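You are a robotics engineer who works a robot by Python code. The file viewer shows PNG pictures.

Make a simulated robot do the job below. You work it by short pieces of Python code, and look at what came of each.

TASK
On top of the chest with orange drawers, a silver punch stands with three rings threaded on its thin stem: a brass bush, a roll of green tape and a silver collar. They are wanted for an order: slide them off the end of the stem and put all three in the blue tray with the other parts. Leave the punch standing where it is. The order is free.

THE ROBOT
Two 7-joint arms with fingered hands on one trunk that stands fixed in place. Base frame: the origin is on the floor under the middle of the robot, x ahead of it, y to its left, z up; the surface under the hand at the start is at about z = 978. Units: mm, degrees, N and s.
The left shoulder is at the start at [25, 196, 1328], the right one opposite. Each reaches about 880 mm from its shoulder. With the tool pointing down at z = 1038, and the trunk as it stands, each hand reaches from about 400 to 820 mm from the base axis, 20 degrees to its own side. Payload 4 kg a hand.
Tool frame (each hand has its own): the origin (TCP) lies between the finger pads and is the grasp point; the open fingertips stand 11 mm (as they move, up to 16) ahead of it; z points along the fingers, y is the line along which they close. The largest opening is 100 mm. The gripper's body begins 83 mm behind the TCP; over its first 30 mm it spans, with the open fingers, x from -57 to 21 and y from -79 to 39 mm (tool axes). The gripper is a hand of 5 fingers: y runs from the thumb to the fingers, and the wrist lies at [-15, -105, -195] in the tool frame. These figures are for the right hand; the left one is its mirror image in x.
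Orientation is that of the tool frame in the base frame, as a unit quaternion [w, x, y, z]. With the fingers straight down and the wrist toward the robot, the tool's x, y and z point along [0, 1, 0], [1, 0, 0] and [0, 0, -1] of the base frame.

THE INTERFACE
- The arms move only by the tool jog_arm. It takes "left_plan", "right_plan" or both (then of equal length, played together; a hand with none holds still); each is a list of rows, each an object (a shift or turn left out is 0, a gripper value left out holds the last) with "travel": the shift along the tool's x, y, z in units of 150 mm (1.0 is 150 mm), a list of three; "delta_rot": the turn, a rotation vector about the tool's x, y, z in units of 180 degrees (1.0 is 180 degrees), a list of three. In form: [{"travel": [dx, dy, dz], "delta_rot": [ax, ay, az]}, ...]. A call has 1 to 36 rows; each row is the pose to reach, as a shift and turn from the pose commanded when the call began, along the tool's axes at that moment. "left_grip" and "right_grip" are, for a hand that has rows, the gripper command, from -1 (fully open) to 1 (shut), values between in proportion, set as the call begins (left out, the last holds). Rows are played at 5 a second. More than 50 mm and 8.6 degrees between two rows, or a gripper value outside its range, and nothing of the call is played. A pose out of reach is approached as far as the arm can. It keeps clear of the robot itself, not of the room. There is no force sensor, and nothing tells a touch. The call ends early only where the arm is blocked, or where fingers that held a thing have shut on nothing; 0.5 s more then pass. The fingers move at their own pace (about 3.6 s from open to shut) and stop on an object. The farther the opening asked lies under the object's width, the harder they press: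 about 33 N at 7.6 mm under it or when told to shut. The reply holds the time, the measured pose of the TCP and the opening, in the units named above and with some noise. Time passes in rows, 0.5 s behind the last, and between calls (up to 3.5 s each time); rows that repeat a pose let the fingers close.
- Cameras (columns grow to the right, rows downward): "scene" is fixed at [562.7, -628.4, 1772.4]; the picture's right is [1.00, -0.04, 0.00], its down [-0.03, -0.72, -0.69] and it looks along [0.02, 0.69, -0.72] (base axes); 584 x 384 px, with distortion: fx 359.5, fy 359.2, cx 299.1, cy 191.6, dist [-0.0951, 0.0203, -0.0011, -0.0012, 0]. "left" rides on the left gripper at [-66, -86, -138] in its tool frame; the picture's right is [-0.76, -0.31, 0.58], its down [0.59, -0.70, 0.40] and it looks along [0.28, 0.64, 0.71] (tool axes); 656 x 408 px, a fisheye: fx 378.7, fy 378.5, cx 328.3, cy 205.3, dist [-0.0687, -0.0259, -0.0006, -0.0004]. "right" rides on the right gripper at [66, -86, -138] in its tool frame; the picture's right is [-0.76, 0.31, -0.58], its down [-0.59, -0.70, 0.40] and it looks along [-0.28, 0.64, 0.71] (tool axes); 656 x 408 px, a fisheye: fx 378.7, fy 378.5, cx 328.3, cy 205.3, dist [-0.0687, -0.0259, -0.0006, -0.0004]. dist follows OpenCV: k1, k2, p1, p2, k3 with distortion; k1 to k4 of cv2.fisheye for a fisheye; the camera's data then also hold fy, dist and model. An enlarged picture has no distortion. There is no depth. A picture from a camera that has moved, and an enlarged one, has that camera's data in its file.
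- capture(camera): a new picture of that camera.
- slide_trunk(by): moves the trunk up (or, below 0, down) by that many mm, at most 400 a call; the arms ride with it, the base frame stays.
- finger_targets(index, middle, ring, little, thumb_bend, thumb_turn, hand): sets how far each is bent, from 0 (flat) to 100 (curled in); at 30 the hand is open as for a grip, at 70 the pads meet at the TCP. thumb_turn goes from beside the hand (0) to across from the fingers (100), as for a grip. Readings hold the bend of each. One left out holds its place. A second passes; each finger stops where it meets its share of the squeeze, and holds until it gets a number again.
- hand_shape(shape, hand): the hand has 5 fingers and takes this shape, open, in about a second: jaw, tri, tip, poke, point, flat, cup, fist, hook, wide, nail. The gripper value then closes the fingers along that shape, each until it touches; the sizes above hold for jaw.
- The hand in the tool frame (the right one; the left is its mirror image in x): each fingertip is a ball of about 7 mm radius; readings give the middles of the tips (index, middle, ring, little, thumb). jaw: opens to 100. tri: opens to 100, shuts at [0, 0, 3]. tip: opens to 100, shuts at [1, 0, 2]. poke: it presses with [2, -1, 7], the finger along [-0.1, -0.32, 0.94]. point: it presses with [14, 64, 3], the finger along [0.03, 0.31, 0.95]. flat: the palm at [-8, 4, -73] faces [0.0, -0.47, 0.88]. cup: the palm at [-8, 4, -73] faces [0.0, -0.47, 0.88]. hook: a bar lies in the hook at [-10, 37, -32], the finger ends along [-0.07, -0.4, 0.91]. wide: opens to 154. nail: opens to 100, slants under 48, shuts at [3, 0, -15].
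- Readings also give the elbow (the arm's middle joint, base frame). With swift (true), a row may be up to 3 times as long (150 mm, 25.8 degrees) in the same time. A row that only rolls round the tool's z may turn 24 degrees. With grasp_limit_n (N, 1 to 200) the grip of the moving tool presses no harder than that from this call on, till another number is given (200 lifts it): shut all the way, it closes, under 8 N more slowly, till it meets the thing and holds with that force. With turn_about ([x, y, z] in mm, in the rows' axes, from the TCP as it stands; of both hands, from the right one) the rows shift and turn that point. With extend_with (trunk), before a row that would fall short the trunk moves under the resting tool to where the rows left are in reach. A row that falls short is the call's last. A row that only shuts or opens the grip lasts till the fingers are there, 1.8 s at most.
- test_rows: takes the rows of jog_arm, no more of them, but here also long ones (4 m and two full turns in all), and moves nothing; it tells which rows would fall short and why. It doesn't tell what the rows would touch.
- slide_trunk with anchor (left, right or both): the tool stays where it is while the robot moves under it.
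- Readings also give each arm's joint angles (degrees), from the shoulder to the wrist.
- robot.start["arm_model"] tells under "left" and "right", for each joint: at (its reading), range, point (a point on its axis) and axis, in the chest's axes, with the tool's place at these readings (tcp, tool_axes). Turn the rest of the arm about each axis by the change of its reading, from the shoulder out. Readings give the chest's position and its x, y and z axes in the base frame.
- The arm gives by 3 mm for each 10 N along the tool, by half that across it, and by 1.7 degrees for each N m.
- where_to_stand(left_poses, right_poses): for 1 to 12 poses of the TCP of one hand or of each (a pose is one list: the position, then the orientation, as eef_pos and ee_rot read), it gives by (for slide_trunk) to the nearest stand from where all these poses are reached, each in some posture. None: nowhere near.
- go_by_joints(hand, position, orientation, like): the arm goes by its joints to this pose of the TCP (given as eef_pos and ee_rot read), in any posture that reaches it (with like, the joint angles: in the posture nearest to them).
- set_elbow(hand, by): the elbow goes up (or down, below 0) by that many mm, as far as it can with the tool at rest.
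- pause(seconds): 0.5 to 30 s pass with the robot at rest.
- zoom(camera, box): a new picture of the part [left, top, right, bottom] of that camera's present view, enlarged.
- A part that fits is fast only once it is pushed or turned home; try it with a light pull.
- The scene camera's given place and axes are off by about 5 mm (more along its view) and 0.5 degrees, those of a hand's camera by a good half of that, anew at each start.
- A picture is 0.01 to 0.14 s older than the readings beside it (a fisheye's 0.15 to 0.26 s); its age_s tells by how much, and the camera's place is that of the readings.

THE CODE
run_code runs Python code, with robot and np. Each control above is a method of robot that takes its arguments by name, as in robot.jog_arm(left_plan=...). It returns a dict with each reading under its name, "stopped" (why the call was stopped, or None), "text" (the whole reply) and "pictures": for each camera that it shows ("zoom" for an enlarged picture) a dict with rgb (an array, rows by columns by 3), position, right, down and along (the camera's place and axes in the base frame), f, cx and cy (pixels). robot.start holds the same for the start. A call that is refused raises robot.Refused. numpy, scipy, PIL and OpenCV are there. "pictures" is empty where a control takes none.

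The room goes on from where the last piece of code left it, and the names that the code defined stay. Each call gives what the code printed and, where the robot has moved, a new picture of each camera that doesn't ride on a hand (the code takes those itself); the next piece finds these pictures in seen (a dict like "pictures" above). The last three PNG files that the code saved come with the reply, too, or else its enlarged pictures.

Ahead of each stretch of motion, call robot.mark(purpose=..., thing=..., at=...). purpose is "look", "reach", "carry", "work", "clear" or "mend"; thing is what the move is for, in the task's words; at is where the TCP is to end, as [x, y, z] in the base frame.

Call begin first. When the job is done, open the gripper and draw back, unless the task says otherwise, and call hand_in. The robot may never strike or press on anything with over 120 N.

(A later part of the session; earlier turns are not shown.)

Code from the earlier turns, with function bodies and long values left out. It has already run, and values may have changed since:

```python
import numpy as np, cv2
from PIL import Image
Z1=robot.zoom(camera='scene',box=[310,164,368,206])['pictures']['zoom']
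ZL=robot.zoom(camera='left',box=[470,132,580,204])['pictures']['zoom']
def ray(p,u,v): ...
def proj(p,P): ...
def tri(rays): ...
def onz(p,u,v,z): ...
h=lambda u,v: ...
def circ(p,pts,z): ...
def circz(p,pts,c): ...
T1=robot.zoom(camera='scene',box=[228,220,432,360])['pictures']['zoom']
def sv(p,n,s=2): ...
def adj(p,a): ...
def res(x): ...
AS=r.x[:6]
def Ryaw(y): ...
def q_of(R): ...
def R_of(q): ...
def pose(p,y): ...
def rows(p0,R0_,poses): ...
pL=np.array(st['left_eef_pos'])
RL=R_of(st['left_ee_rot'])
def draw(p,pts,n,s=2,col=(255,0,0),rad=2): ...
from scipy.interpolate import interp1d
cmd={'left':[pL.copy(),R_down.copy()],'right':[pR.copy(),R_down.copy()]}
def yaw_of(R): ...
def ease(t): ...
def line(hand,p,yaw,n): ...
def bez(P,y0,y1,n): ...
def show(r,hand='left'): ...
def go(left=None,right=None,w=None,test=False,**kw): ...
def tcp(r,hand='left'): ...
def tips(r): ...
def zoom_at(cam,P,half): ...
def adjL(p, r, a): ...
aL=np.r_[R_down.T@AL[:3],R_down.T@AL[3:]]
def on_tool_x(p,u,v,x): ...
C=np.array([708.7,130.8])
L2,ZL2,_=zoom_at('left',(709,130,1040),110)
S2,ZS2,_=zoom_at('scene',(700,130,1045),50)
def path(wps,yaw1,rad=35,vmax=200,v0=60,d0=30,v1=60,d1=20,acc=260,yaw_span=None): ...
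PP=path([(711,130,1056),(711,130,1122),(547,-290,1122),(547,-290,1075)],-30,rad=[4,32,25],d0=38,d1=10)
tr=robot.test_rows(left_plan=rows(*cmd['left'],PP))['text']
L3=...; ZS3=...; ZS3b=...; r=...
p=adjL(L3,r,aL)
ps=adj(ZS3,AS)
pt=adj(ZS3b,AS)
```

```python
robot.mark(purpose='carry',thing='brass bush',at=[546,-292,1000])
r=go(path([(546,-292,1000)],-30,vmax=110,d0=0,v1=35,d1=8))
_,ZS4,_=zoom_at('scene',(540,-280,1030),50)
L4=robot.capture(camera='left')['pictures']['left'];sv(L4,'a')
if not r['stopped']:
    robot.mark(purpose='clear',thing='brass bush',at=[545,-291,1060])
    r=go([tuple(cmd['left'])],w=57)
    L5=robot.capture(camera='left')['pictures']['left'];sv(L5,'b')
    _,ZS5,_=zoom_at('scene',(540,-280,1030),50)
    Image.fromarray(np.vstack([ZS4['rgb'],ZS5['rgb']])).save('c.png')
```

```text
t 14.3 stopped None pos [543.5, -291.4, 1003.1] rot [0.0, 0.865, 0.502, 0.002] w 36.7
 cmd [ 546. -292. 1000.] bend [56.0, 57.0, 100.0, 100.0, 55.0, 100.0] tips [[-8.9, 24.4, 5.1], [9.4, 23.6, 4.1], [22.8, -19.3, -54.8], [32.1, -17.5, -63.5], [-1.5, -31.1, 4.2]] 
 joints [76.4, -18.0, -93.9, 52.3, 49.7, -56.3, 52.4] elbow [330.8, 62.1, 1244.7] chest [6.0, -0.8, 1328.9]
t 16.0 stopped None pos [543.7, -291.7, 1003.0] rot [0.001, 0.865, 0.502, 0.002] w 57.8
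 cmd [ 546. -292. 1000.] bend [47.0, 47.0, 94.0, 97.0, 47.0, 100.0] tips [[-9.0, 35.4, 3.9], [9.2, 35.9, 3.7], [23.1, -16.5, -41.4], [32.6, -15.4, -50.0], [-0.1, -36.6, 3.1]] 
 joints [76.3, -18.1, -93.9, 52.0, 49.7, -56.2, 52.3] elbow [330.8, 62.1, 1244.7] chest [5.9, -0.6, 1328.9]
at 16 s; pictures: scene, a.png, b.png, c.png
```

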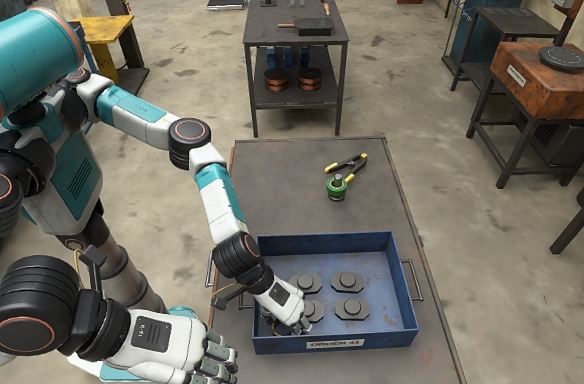

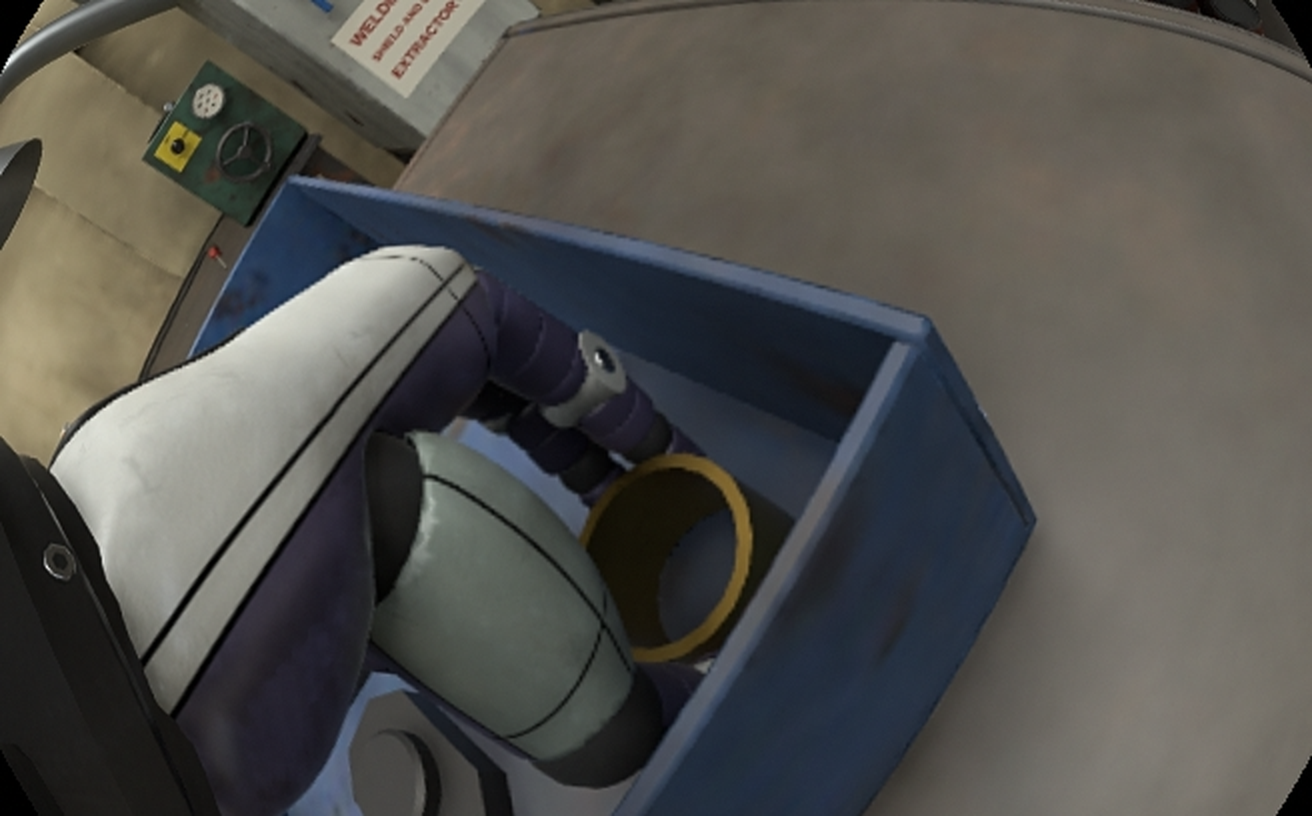

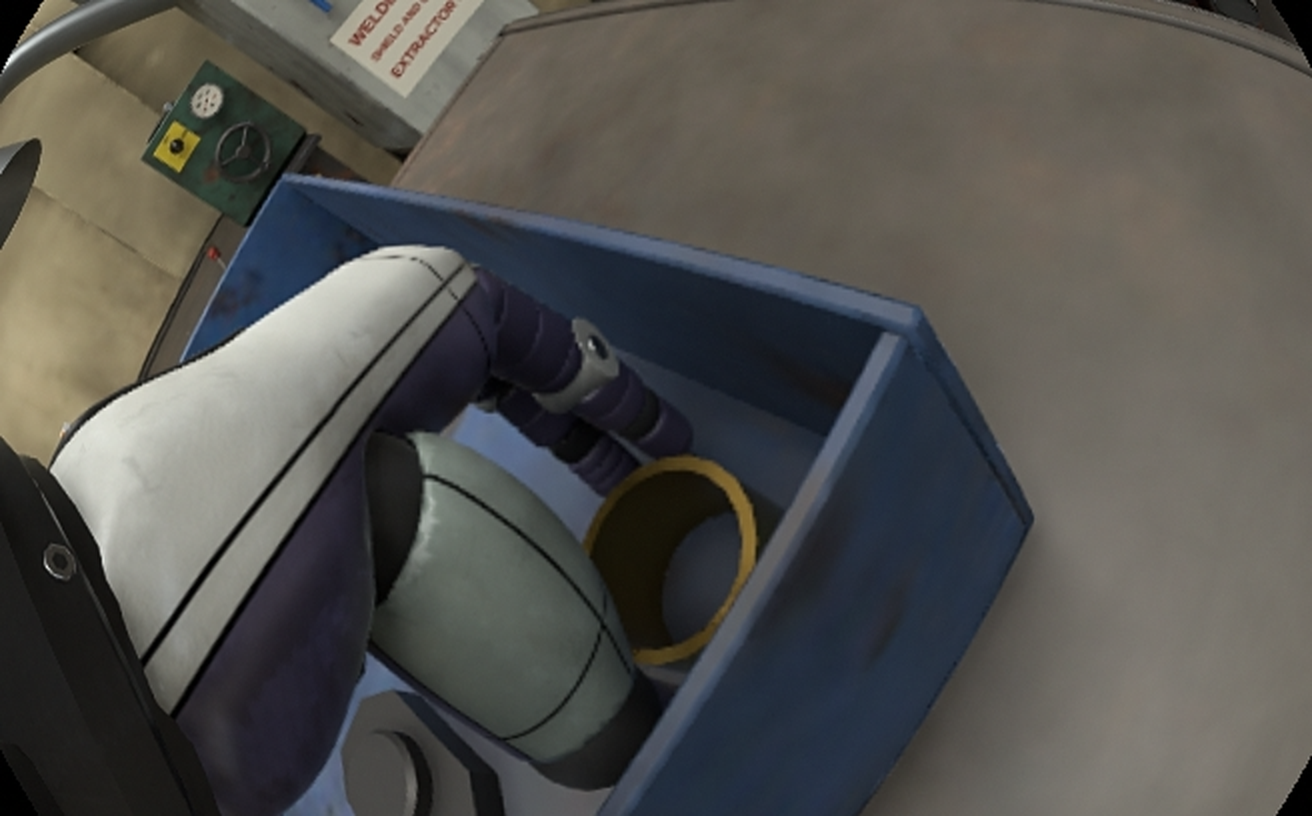

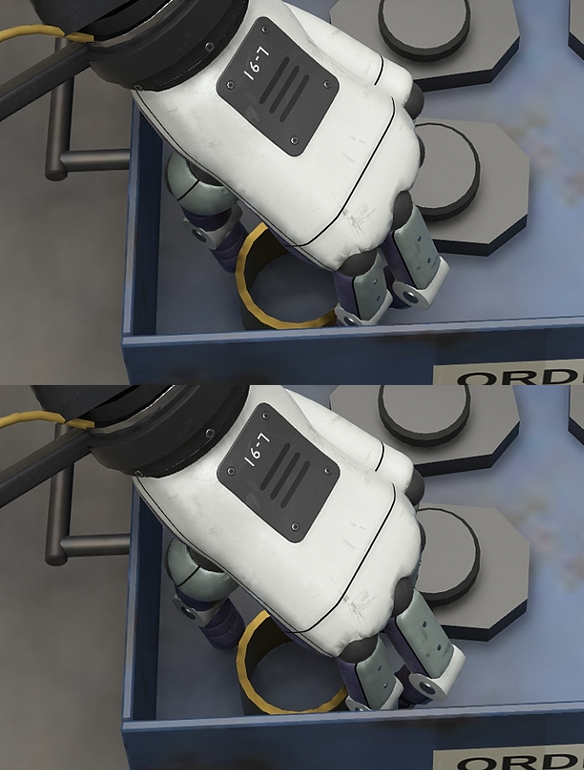

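```python
robot.mark(purpose='reach',thing='roll of green tape',at=[711,128.5,1022])
r=go(path([(546,-291,1115),(711,128.5,1115),(711,128.5,1068)],-35,rad=[30,25],vmax=220,v0=90,d0=30,d1=10))
L6,ZL6,_=zoom_at('left',(709,130,1030),100)
_,ZS6,_=zoom_at('scene',(700,130,1055),50)
_,ZS6b,_=zoom_at('scene',(560,-220,1000),90)
sv(ZL6,'a');draw(adj(ZS6,AS),tips(r),'b');sv(ZS6b,'c')
```

```text
t 20.1 stopped None pos [710.7, 129.7, 1071.5] rot [0.0, 0.887, 0.462, 0.0] w 57.8
 cmd [ 711.   128.5 1068. ] bend [47.0, 47.0, 94.0, 96.0, 47.0, 100.0] tips [[-9.0, 35.8, 3.9], [9.2, 35.9, 3.7], [22.8, -15.6, -41.2], [32.3, -15.7, -49.1], [-0.1, -36.6, 3.1]] 
 joints [78.7, 27.0, -76.0, 56.6, 81.4, -54.3, -8.3] elbow [339.4, 328.1, 1268.9] chest [5.9, -0.4, 1329.2]
at 20 s; pictures: scene, a.png, b.png, c.png
```

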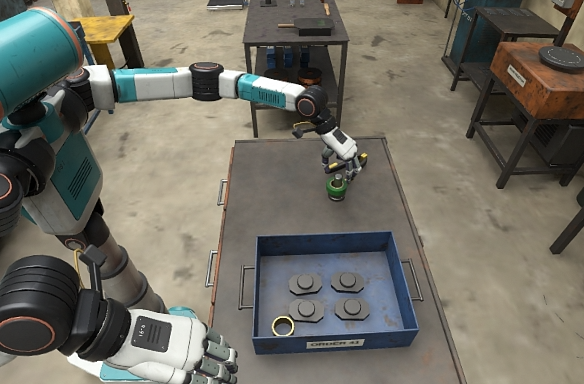

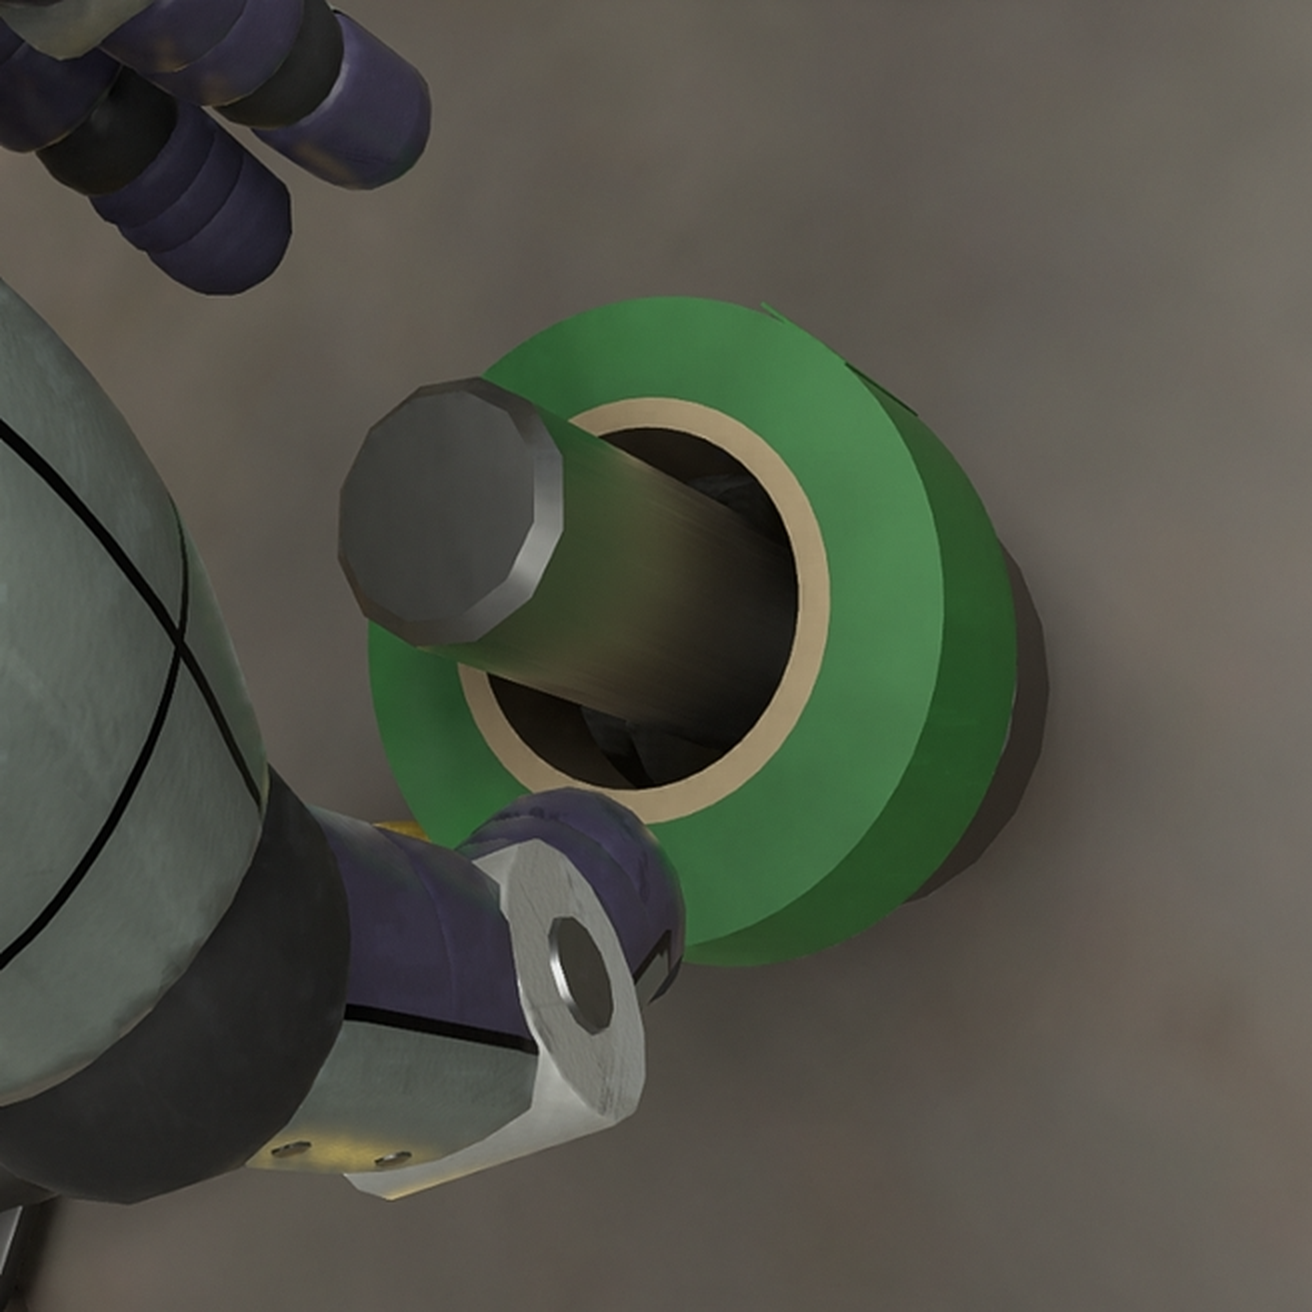

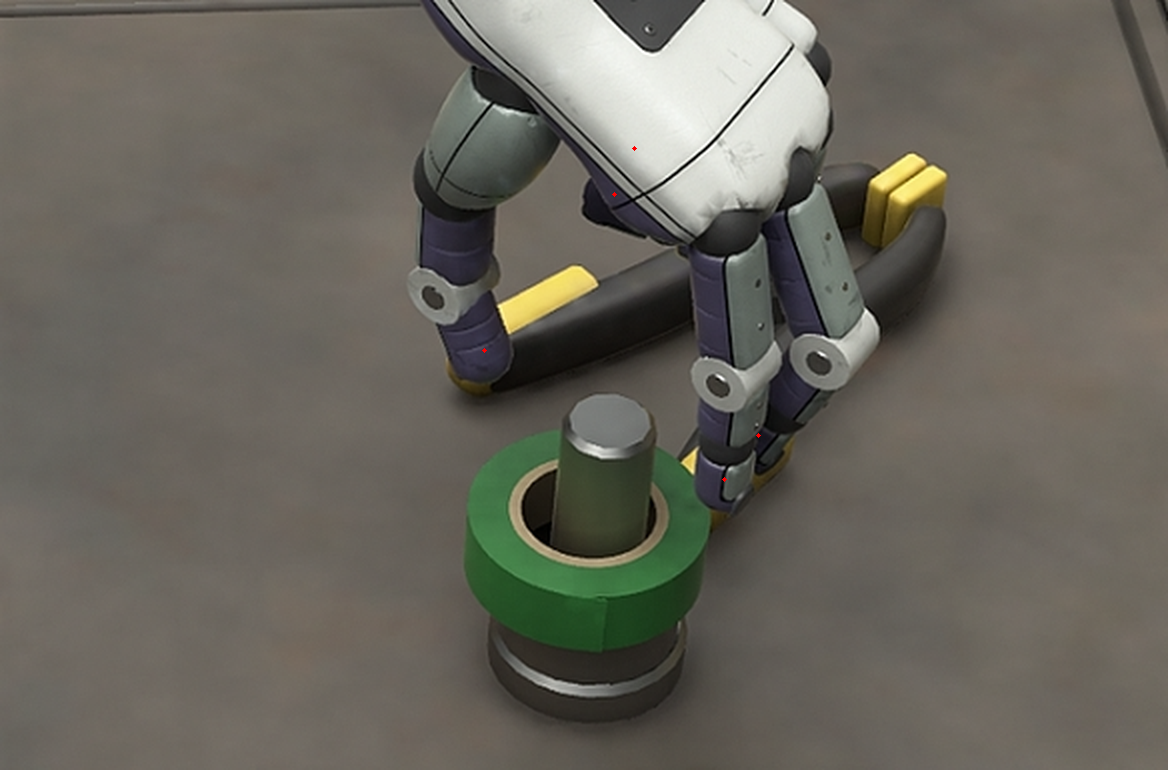

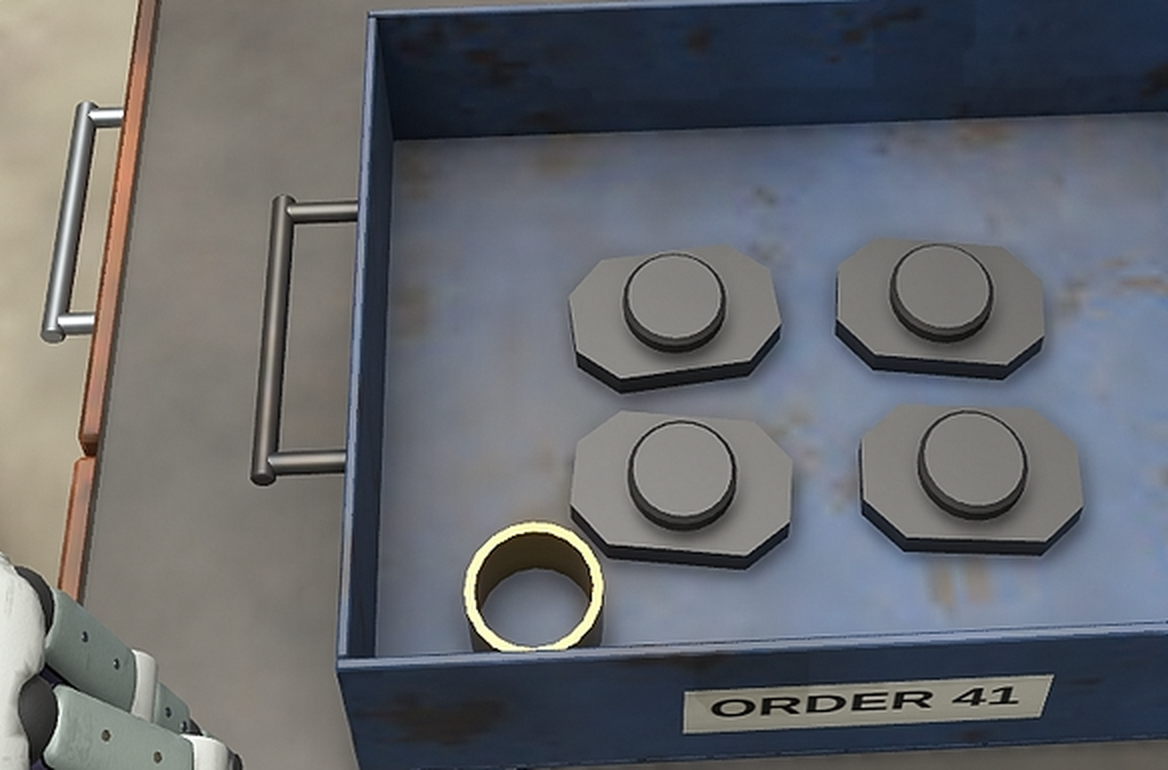

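```python
camoff=RL.T@(ZL['position']-pL)
def tcp_cam(p,r):return p['position']-tcp(r)[1]@camoff
print(camoff,tcp_cam(ZL6,r),tcp(r)[0])
p=adjL(ZL6,r,aL)
print('tape',circ(p,[(369,645),(385,760),(540,334),(675,296),(800,331),(905,445),(944,610),(905,770),(810,890),(700,944)],1029))
print('stem',circ(p,[(458,389),(503,405),(532,449),(535,511),(511,573),(466,613),(414,623),(370,600),(344,553),(344,495),(369,440),(411,401)],1061))
print('foot',circ(p,[(1020,570),(1043,628),(1049,688),(1041,750),(1016,810),(978,861),(922,897)],978))
print('bush in tray',circ(adj(ZS6b,AS),[(463,590),(535,521),(605,587),(485,540),(585,540),(485,638),(585,636)],1011))
# where the bush sat in the hand
Rg=Ryaw(-20);pg=adj(ZL2,np.r_[Rg@aL[:3],Rg@aL[3:]])
cb=circ(pg,[(u*4/3,v*4/3) for u,v in [(412,240),(475,236),(535,265),(580,320),(600,400),(590,485),(550,565),(490,625),(345,278),(290,345)]],1059)[0]
tg=ZL2['position']-Rg@camoff;print(cb,tg,Rg.T@(np.r_[cb[:2],1059]-tg))
```

```text
[ -65.   -86.2 -138.5] [ 708.09162968  128.15178457 1070.8       ] [ 710.7  129.7 1071.5]
tape (array([705.8, 131.2,  31.1]), np.float64(0.22))
stem (array([708.6, 130.3,  10.2]), np.float64(0.16))
foot (array([708.5, 130.1,  25.9]), np.float64(0.14))
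bush in tray (array([ 542.2, -291.4,   24.4]), np.float64(0.46))
[704.7 130.5  24.2] [ 705.73281323  129.497884   1049.9       ] [ 0.58843809 -1.31327083 -9.1       ]
at 20 s; pictures: none, as the robot has not moved
```

```python
t=robot.test_rows(left_plan=[{'travel':[0,0,0]}]);print({k:v for k,v in t.items() if 'eef' in k})
cmd['left'][0]=np.array([708.6,128.8,1071.0])
robot.mark(purpose='reach',thing='roll of green tape',at=[709.8,129.8,1023])
r=go(line('left',(709.8,129.8,1023),-35,8),w=80)
L7,ZL7,_=zoom_at('left',(709,130,1025),120);print(tcp_cam(ZL7,r))
r=go([tuple(cmd['left'])],w=0,grasp_limit_n=10)
L8,ZL8,_=zoom_at('left',(709,130,1025),120);print(tcp_cam(ZL8,r))
_,ZS8,_=zoom_at('scene',(700,130,1035),50)
sv(ZL7,'a',1);sv(ZL8,'b',2);draw(adj(ZS8,AS),tips(r),'c');print(tips(r).round(1))
```

```text
{}
t 22.1 stopped None pos [709.4, 129.5, 1020.6] rot [0.0, 0.887, 0.462, 0.0] w 78.9
 cmd [ 709.8  129.8 1023. ] bend [38.0, 38.0, 94.0, 96.0, 39.0, 99.0] tips [[-9.2, 46.4, 3.5], [9.4, 46.3, 3.7], [22.8, -15.6, -41.2], [32.3, -15.7, -49.1], [0.2, -46.9, 3.2]] 
 joints [75.2, 25.5, -77.6, 53.0, 82.1, -49.4, -11.1] elbow [336.1, 317.1, 1247.7] chest [6.0, -0.4, 1328.7]
[ 709.69162968  129.45178457 1021.8       ]
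t 24.2 stopped None pos [709.3, 129.3, 1021.0] rot [0.001, 0.887, 0.462, -0.001] w 54.0
 cmd [ 709.8  129.8 1023. ] bend [49.0, 50.0, 98.0, 100.0, 48.0, 100.0] tips [[-8.9, 32.7, 4.9], [9.3, 31.5, 3.7], [23.2, -18.2, -48.1], [32.2, -18.2, -56.6], [0.0, -36.9, 3.1]] 
 joints [75.2, 25.5, -77.6, 53.0, 82.1, -49.4, -11.1] elbow [336.1, 317.1, 1247.7] chest [5.9, -0.5, 1328.7]
[ 709.47388661  128.97805422 1022.09847583]
[[ 731.   103.3 1016.2]
 [ 740.4  118.9 1017.3]
 [ 707.7  158.9 1069. ]
 [ 712.9  166.3 1077.5]
 [ 679.1  150.4 1017.9]]
at 24 s; pictures: scene, a.png, b.png, c.png
```

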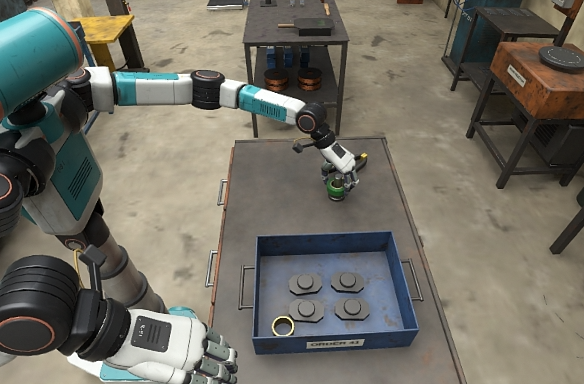

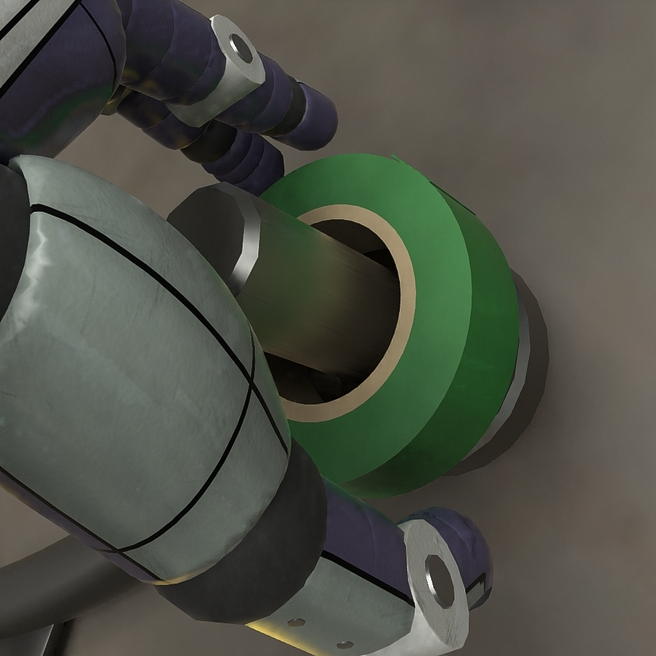

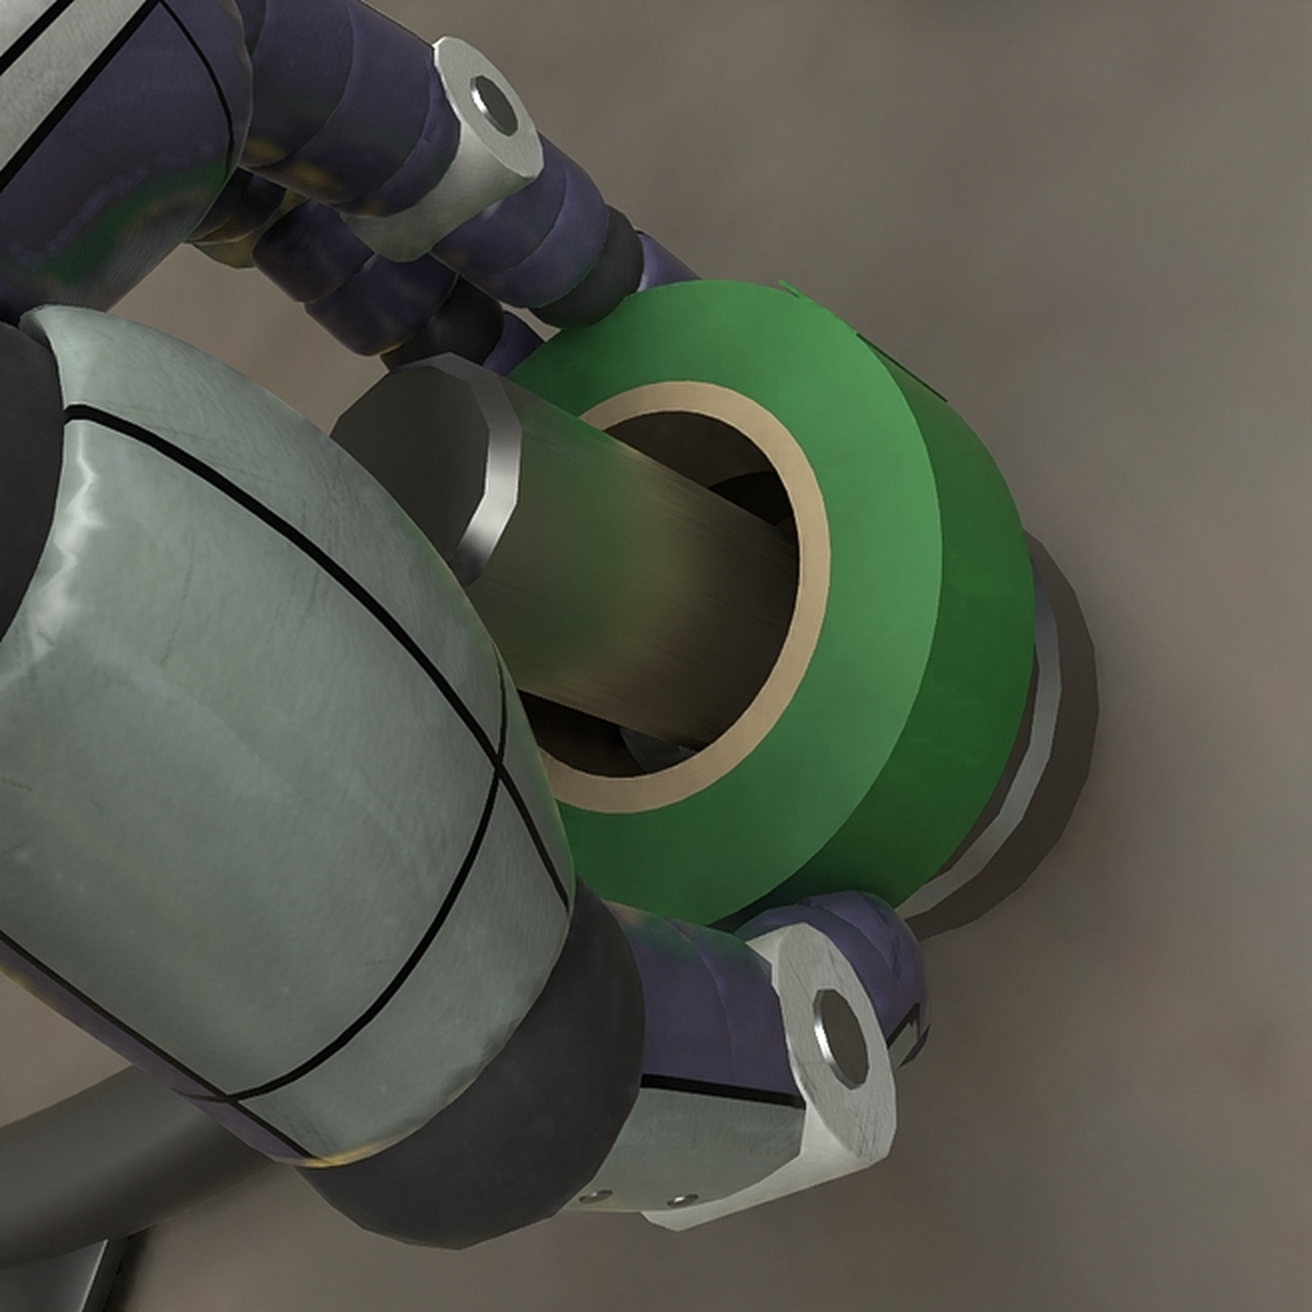

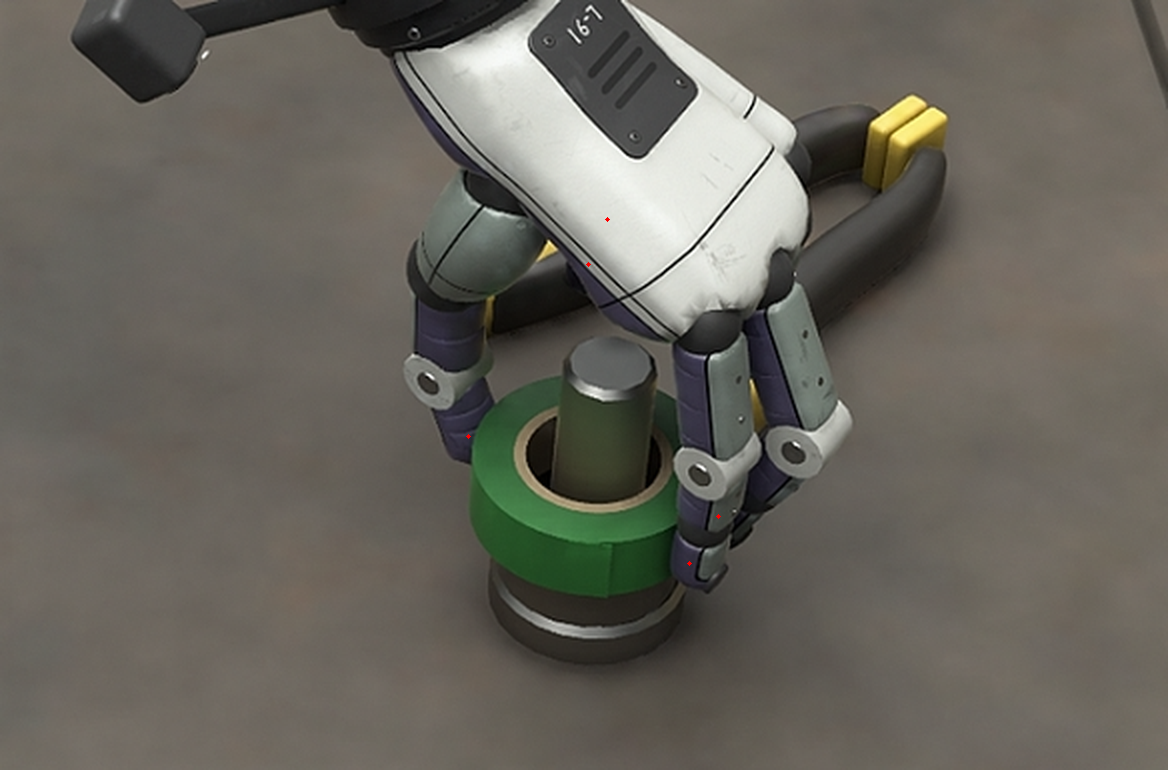

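```python
cmd['left'][0]=np.array([709.6,129.5,1022.0])
PP=path([(709.6,129.5,1115),(520,-146,1115),(520,-146,1068)],-70,rad=[32,25],v0=55,d0=58,d1=10)
tr=robot.test_rows(left_plan=rows(*cmd['left'],PP))['text'];print(len(PP),tr)
if tr.startswith('every'):
    robot.mark(purpose='carry',thing='roll of green tape',at=[520,-146,995])
    r=go(PP)
    L9=robot.capture(camera='left')['pictures']['left'];print(tcp_cam(L9,r))
    _,ZS9,_=zoom_at('scene',(530,-150,1070),55)
    _,ZS9b,_=zoom_at('scene',(705,125,1020),30)
    sv(L9,'a');draw(adj(ZS9,AS),tips(r),'b');sv(ZS9b,'c')
```

```text
19 every row is in reach
left fingertips at the last pose, as now bent (base frame): [[524.0, -180.0, 1064.0], [541.0, -173.0, 1064.0], [537.0, -121.0, 1116.0], [545.0, -118.0, 1124.0], [509.0, -111.0, 1065.0]]
t 28.4 stopped None pos [522.6, -146.3, 1067.6] rot [0.0, 0.985, 0.175, 0.0] w 51.9
 cmd [ 520. -146. 1068.] bend [49.0, 50.0, 100.0, 100.0, 49.0, 100.0] tips [[-8.0, 34.2, 4.1], [9.3, 31.5, 3.7], [24.0, -19.1, -55.1], [30.9, -16.9, -62.5], [-0.2, -35.7, 3.5]] 
 joints [78.2, 12.8, -83.1, 82.7, 78.0, -55.5, -1.2] elbow [358.9, 242.9, 1254.0] chest [5.6, 0.4, 1328.4]
[ 522.01434281 -146.43501524 1066.9       ]
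at 28 s; pictures: scene, a.png, b.png, c.png
```

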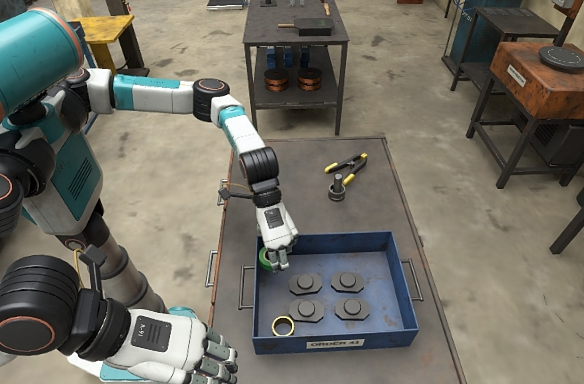

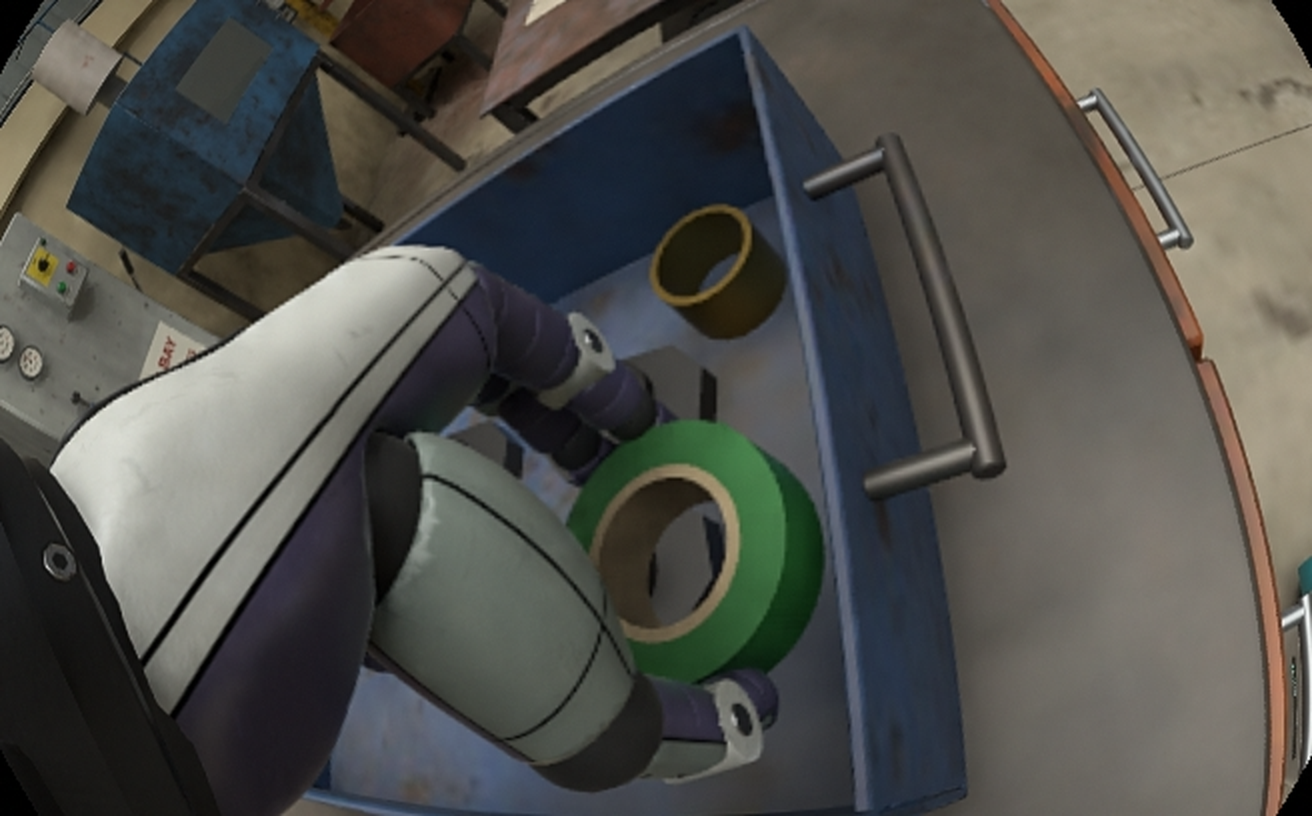

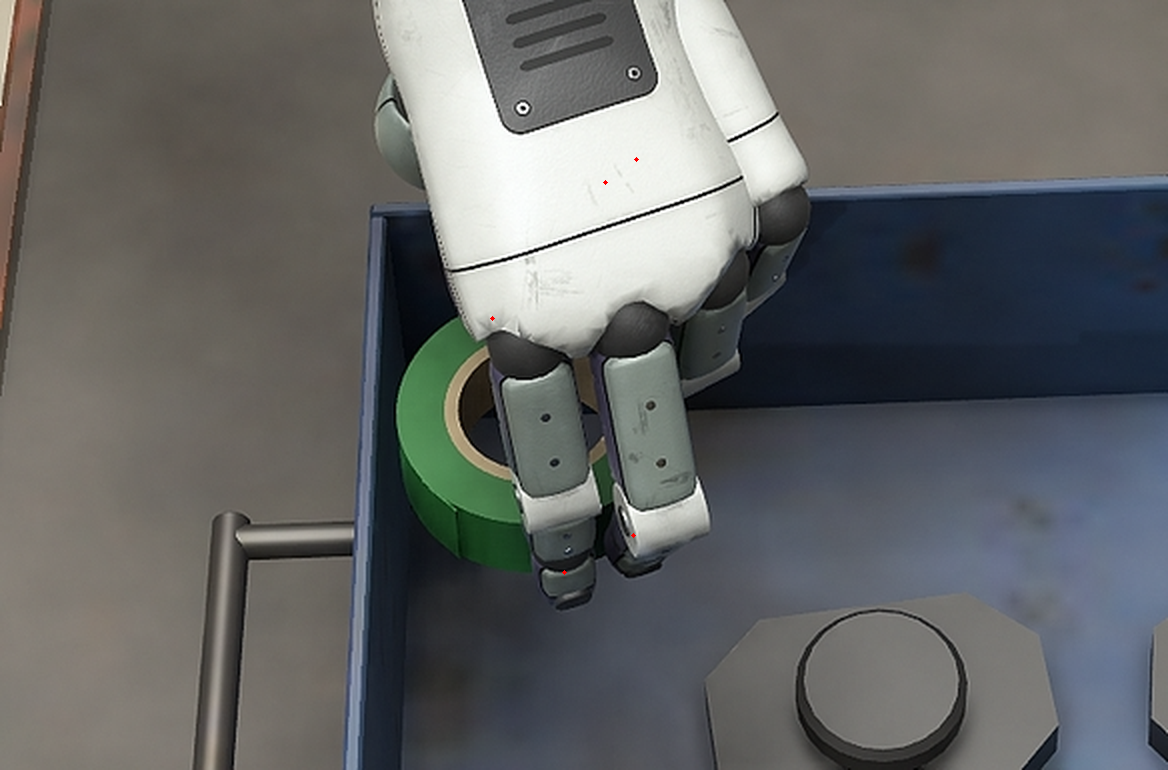

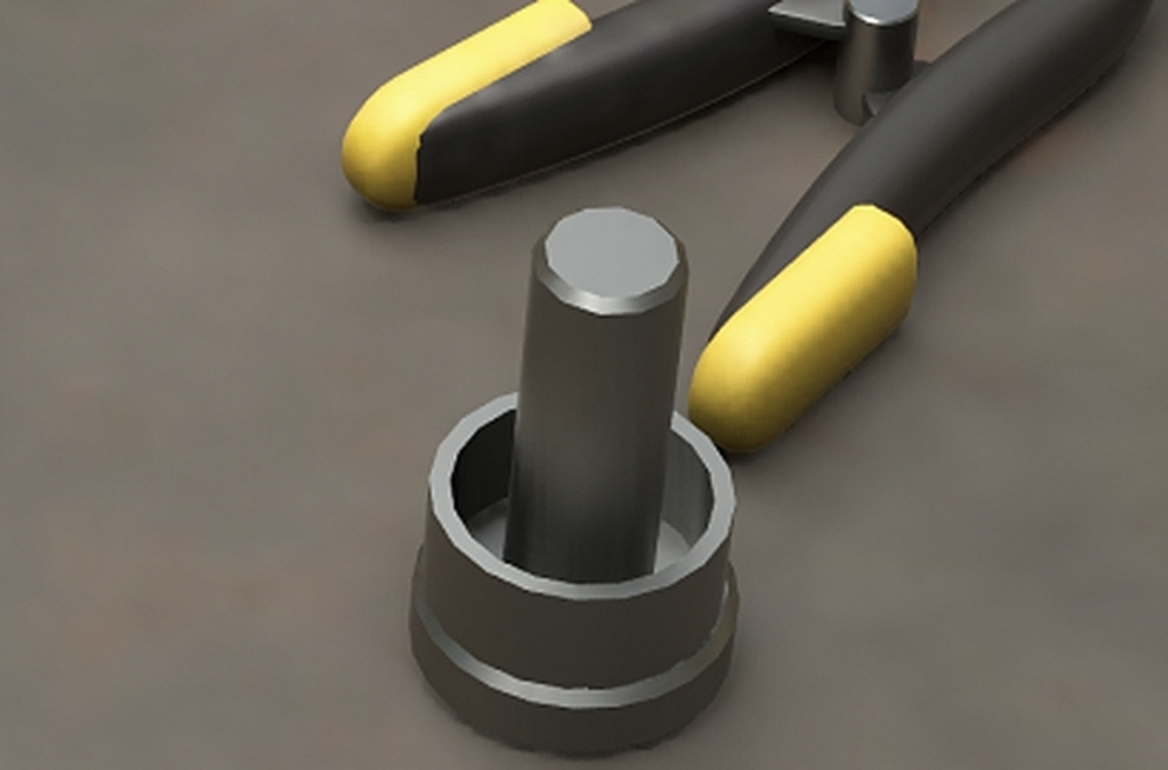

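```python
p=adjL(L9,r,aL);ps=adj(ZS9,AS)
print('wall',onz(p,*h(856,806),1067),onz(p,*h(826,520),1067),onz(p,*h(746,55),1067),onz(p,*h(330,792),1067))
print('tape',circ(p,[(568,520),(610,455),(690,420),(750,442),(783,500),(780,580),(745,647),(690,682)],1074),circ(ps,[(397,410),(415,355),(455,320),(412,468),(455,508),(515,523)],1074))
pt=adj(ZS9b,AS)
print('stem',onz(pt,*h(612,252),1061))
print('collar',circ(pt,[(428,485),(440,535),(480,577),(535,597),(600,601),(690,577),(728,530),(737,495),(715,445),(470,412)],1009.5))
print('clamp end',onz(pt,*h(735,400),990))
# hand inner outline while it held the bush (tool frame)
P,R=np.array([706.4,131.5,1049.5]),Ryaw(-20);pz=adj(ZS2,AS)
for n,u,v,x in [('thenar',540,195,0),('thenar2',525,228,0),('thenar3',490,256,0),('thumb out',385,237,0),('idx mcp',730,247,-10),('palm edge',610,222,-18),('palm edge2',680,268,-18)]:
    print(n,on_tool_x(pz,u,v,x))
```

```text
wall [ 483.46864522  -85.5304368  1067.        ] [ 484.45711639 -146.20636706 1067.        ] [ 483.69135987 -317.17463346 1067.        ] [ 669.2343804   -85.14165355 1067.        ]
tape (array([ 521.8, -146.5,   31.7]), np.float64(0.54)) (array([ 520.2, -144.8,   30.4]), np.float64(0.28))
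stem [ 710.67051957  130.55442253 1061.        ]
collar (array([709.6, 130.5,  24.3]), np.float64(0.74))
clamp end [741.09971188 169.90567862 990.        ]
thenar [  0. -18. -69.]
thenar2 [  0. -21. -58.]
thenar3 [ -0. -29. -47.]
thumb out [  0. -55. -46.]
idx mcp [-10.  31. -73.]
palm edge [-18.   3. -81.]
palm edge2 [-18.  21. -71.]
at 28 s; pictures: none, as the robot has not moved
```

```python
cmd['left'][0]=np.array([522.2,-146.3,1067.3])
robot.mark(purpose='carry',thing='roll of green tape',at=[521.5,-146,994.5])
r=go(path([(521.5,-146,994.5)],-70,vmax=110,d0=0,v1=35,d1=8))
_,ZA,_=zoom_at('scene',(530,-150,1030),50)
LA=robot.capture(camera='left')['pictures']['left'];sv(LA,'a')
if not r['stopped']:
    robot.mark(purpose='clear',thing='roll of green tape',at=[521.5,-146,994.5])
    r=go([tuple(cmd['left'])],w=65)
    LB=robot.capture(camera='left')['pictures']['left'];sv(LB,'b');print(tcp_cam(LB,r))
    _,ZB,_=zoom_at('scene',(530,-150,1030),50)
    Image.fromarray(np.vstack([ZA['rgb'],ZB['rgb']])).save('c.png')
```

```text
t 30.0 stopped None pos [521.7, -145.3, 994.2] rot [0.0, 0.985, 0.175, 0.0] w 52.6
 cmd [ 521.5 -146.   994.5] bend [49.0, 50.0, 100.0, 100.0, 49.0, 100.0] tips [[-9.4, 33.1, 4.0], [9.2, 32.5, 3.7], [24.0, -19.1, -55.1], [30.9, -16.9, -62.5], [1.4, -35.9, 3.2]] 
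 joints [72.4, 12.1, -86.6, 79.3, 74.5, -49.3, -3.5] elbow [349.9, 239.2, 1222.4] chest [5.6, 0.2, 1327.9]
t 31.5 stopped None pos [521.7, -145.1, 994.5] rot [0.0, 0.985, 0.175, 0.0] w 66.1
 cmd [ 521.5 -146.   994.5] bend [44.0, 44.0, 95.0, 98.0, 43.0, 100.0] tips [[-8.5, 40.4, 4.8], [9.2, 40.5, 2.7], [23.6, -17.2, -43.8], [32.8, -16.9, -51.3], [-0.4, -40.9, 2.5]] 
 joints [72.4, 12.1, -86.5, 79.3, 74.5, -49.4, -3.4] elbow [349.9, 239.2, 1222.4] chest [5.6, 0.3, 1327.9]
[ 519.61434281 -145.23501524  993.8       ]
at 32 s; pictures: scene, a.png, b.png, c.png
```

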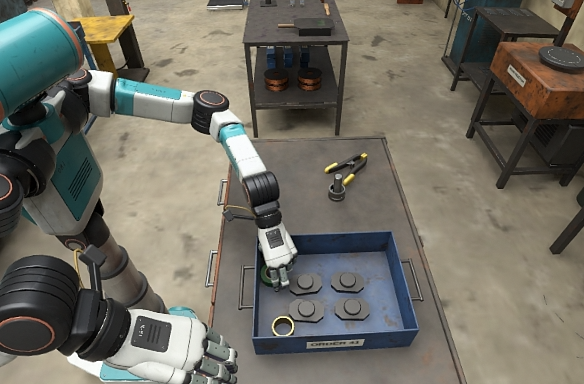

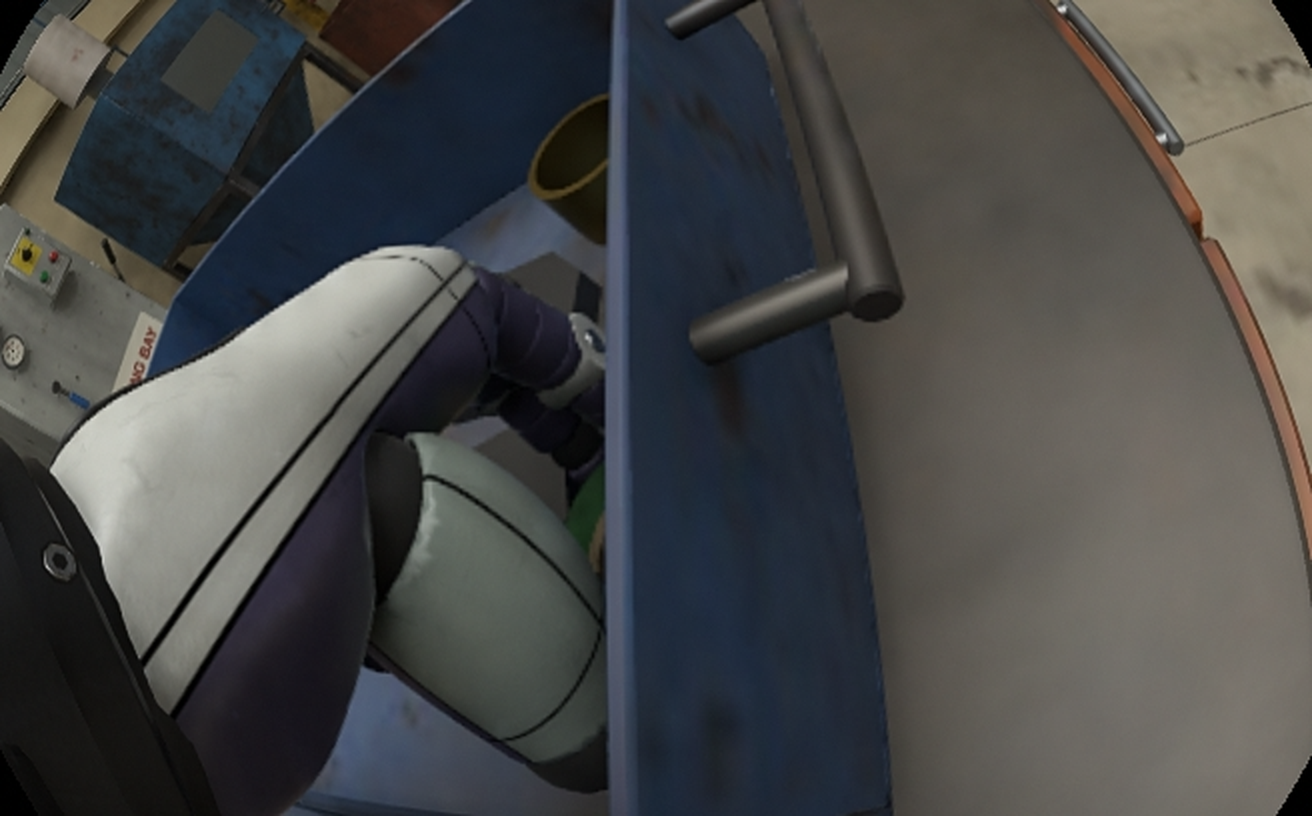

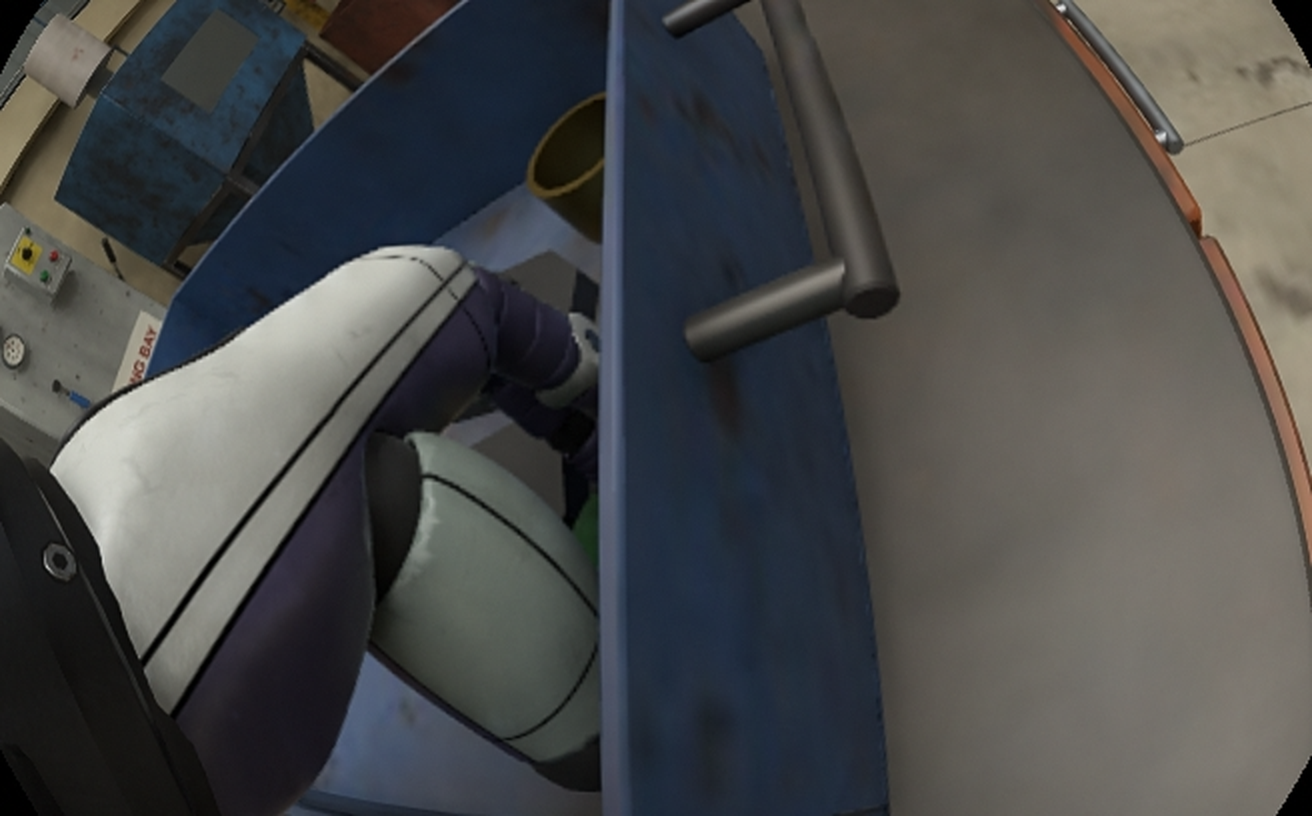

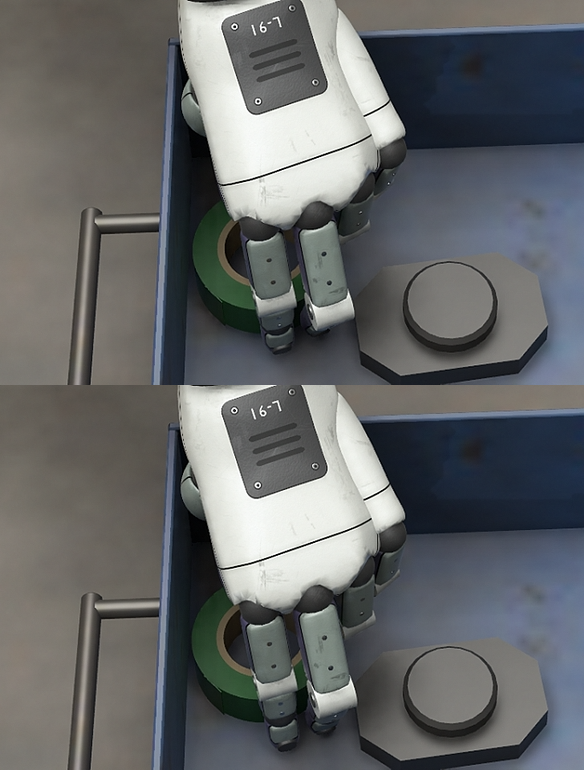

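```python
cmd['left'][0]=np.array([521.0,-145.3,994.3])
robot.mark(purpose='reach',thing='silver collar',at=[710.5,130,1004.5])
r=go(path([(521,-146,1112),(710.5,130,1112),(710.5,130,1045)],-35,rad=[30,25],vmax=220,v0=90,d0=30,d1=10))
LC,ZLC,_=zoom_at('left',(709,130,1020),110);print(tcp_cam(ZLC,r))
_,ZSC,_=zoom_at('scene',(700,130,1045),50)
_,ZSCb,_=zoom_at('scene',(560,-220,1000),90)
sv(ZLC,'a');draw(adj(ZSC,AS),tips(r),'b');sv(ZSCb,'c')
```

```text
t 35.1 stopped None pos [710.2, 129.3, 1045.3] rot [-0.002, 0.888, 0.461, -0.002] w 66.2
 cmd [ 710.5  130.  1045. ] bend [44.0, 44.0, 94.0, 96.0, 43.0, 100.0] tips [[-8.5, 40.4, 4.8], [9.2, 40.5, 2.7], [24.6, -16.9, -40.8], [33.3, -16.1, -49.3], [0.1, -39.6, 1.7]] 
 joints [77.0, 26.1, -77.1, 54.5, 82.1, -51.8, -10.1] elbow [339.2, 321.0, 1261.4] chest [4.8, -0.7, 1328.5]
[ 709.85352687  128.19766051 1044.22667598]
at 35 s; pictures: scene, a.png, b.png, c.png
```

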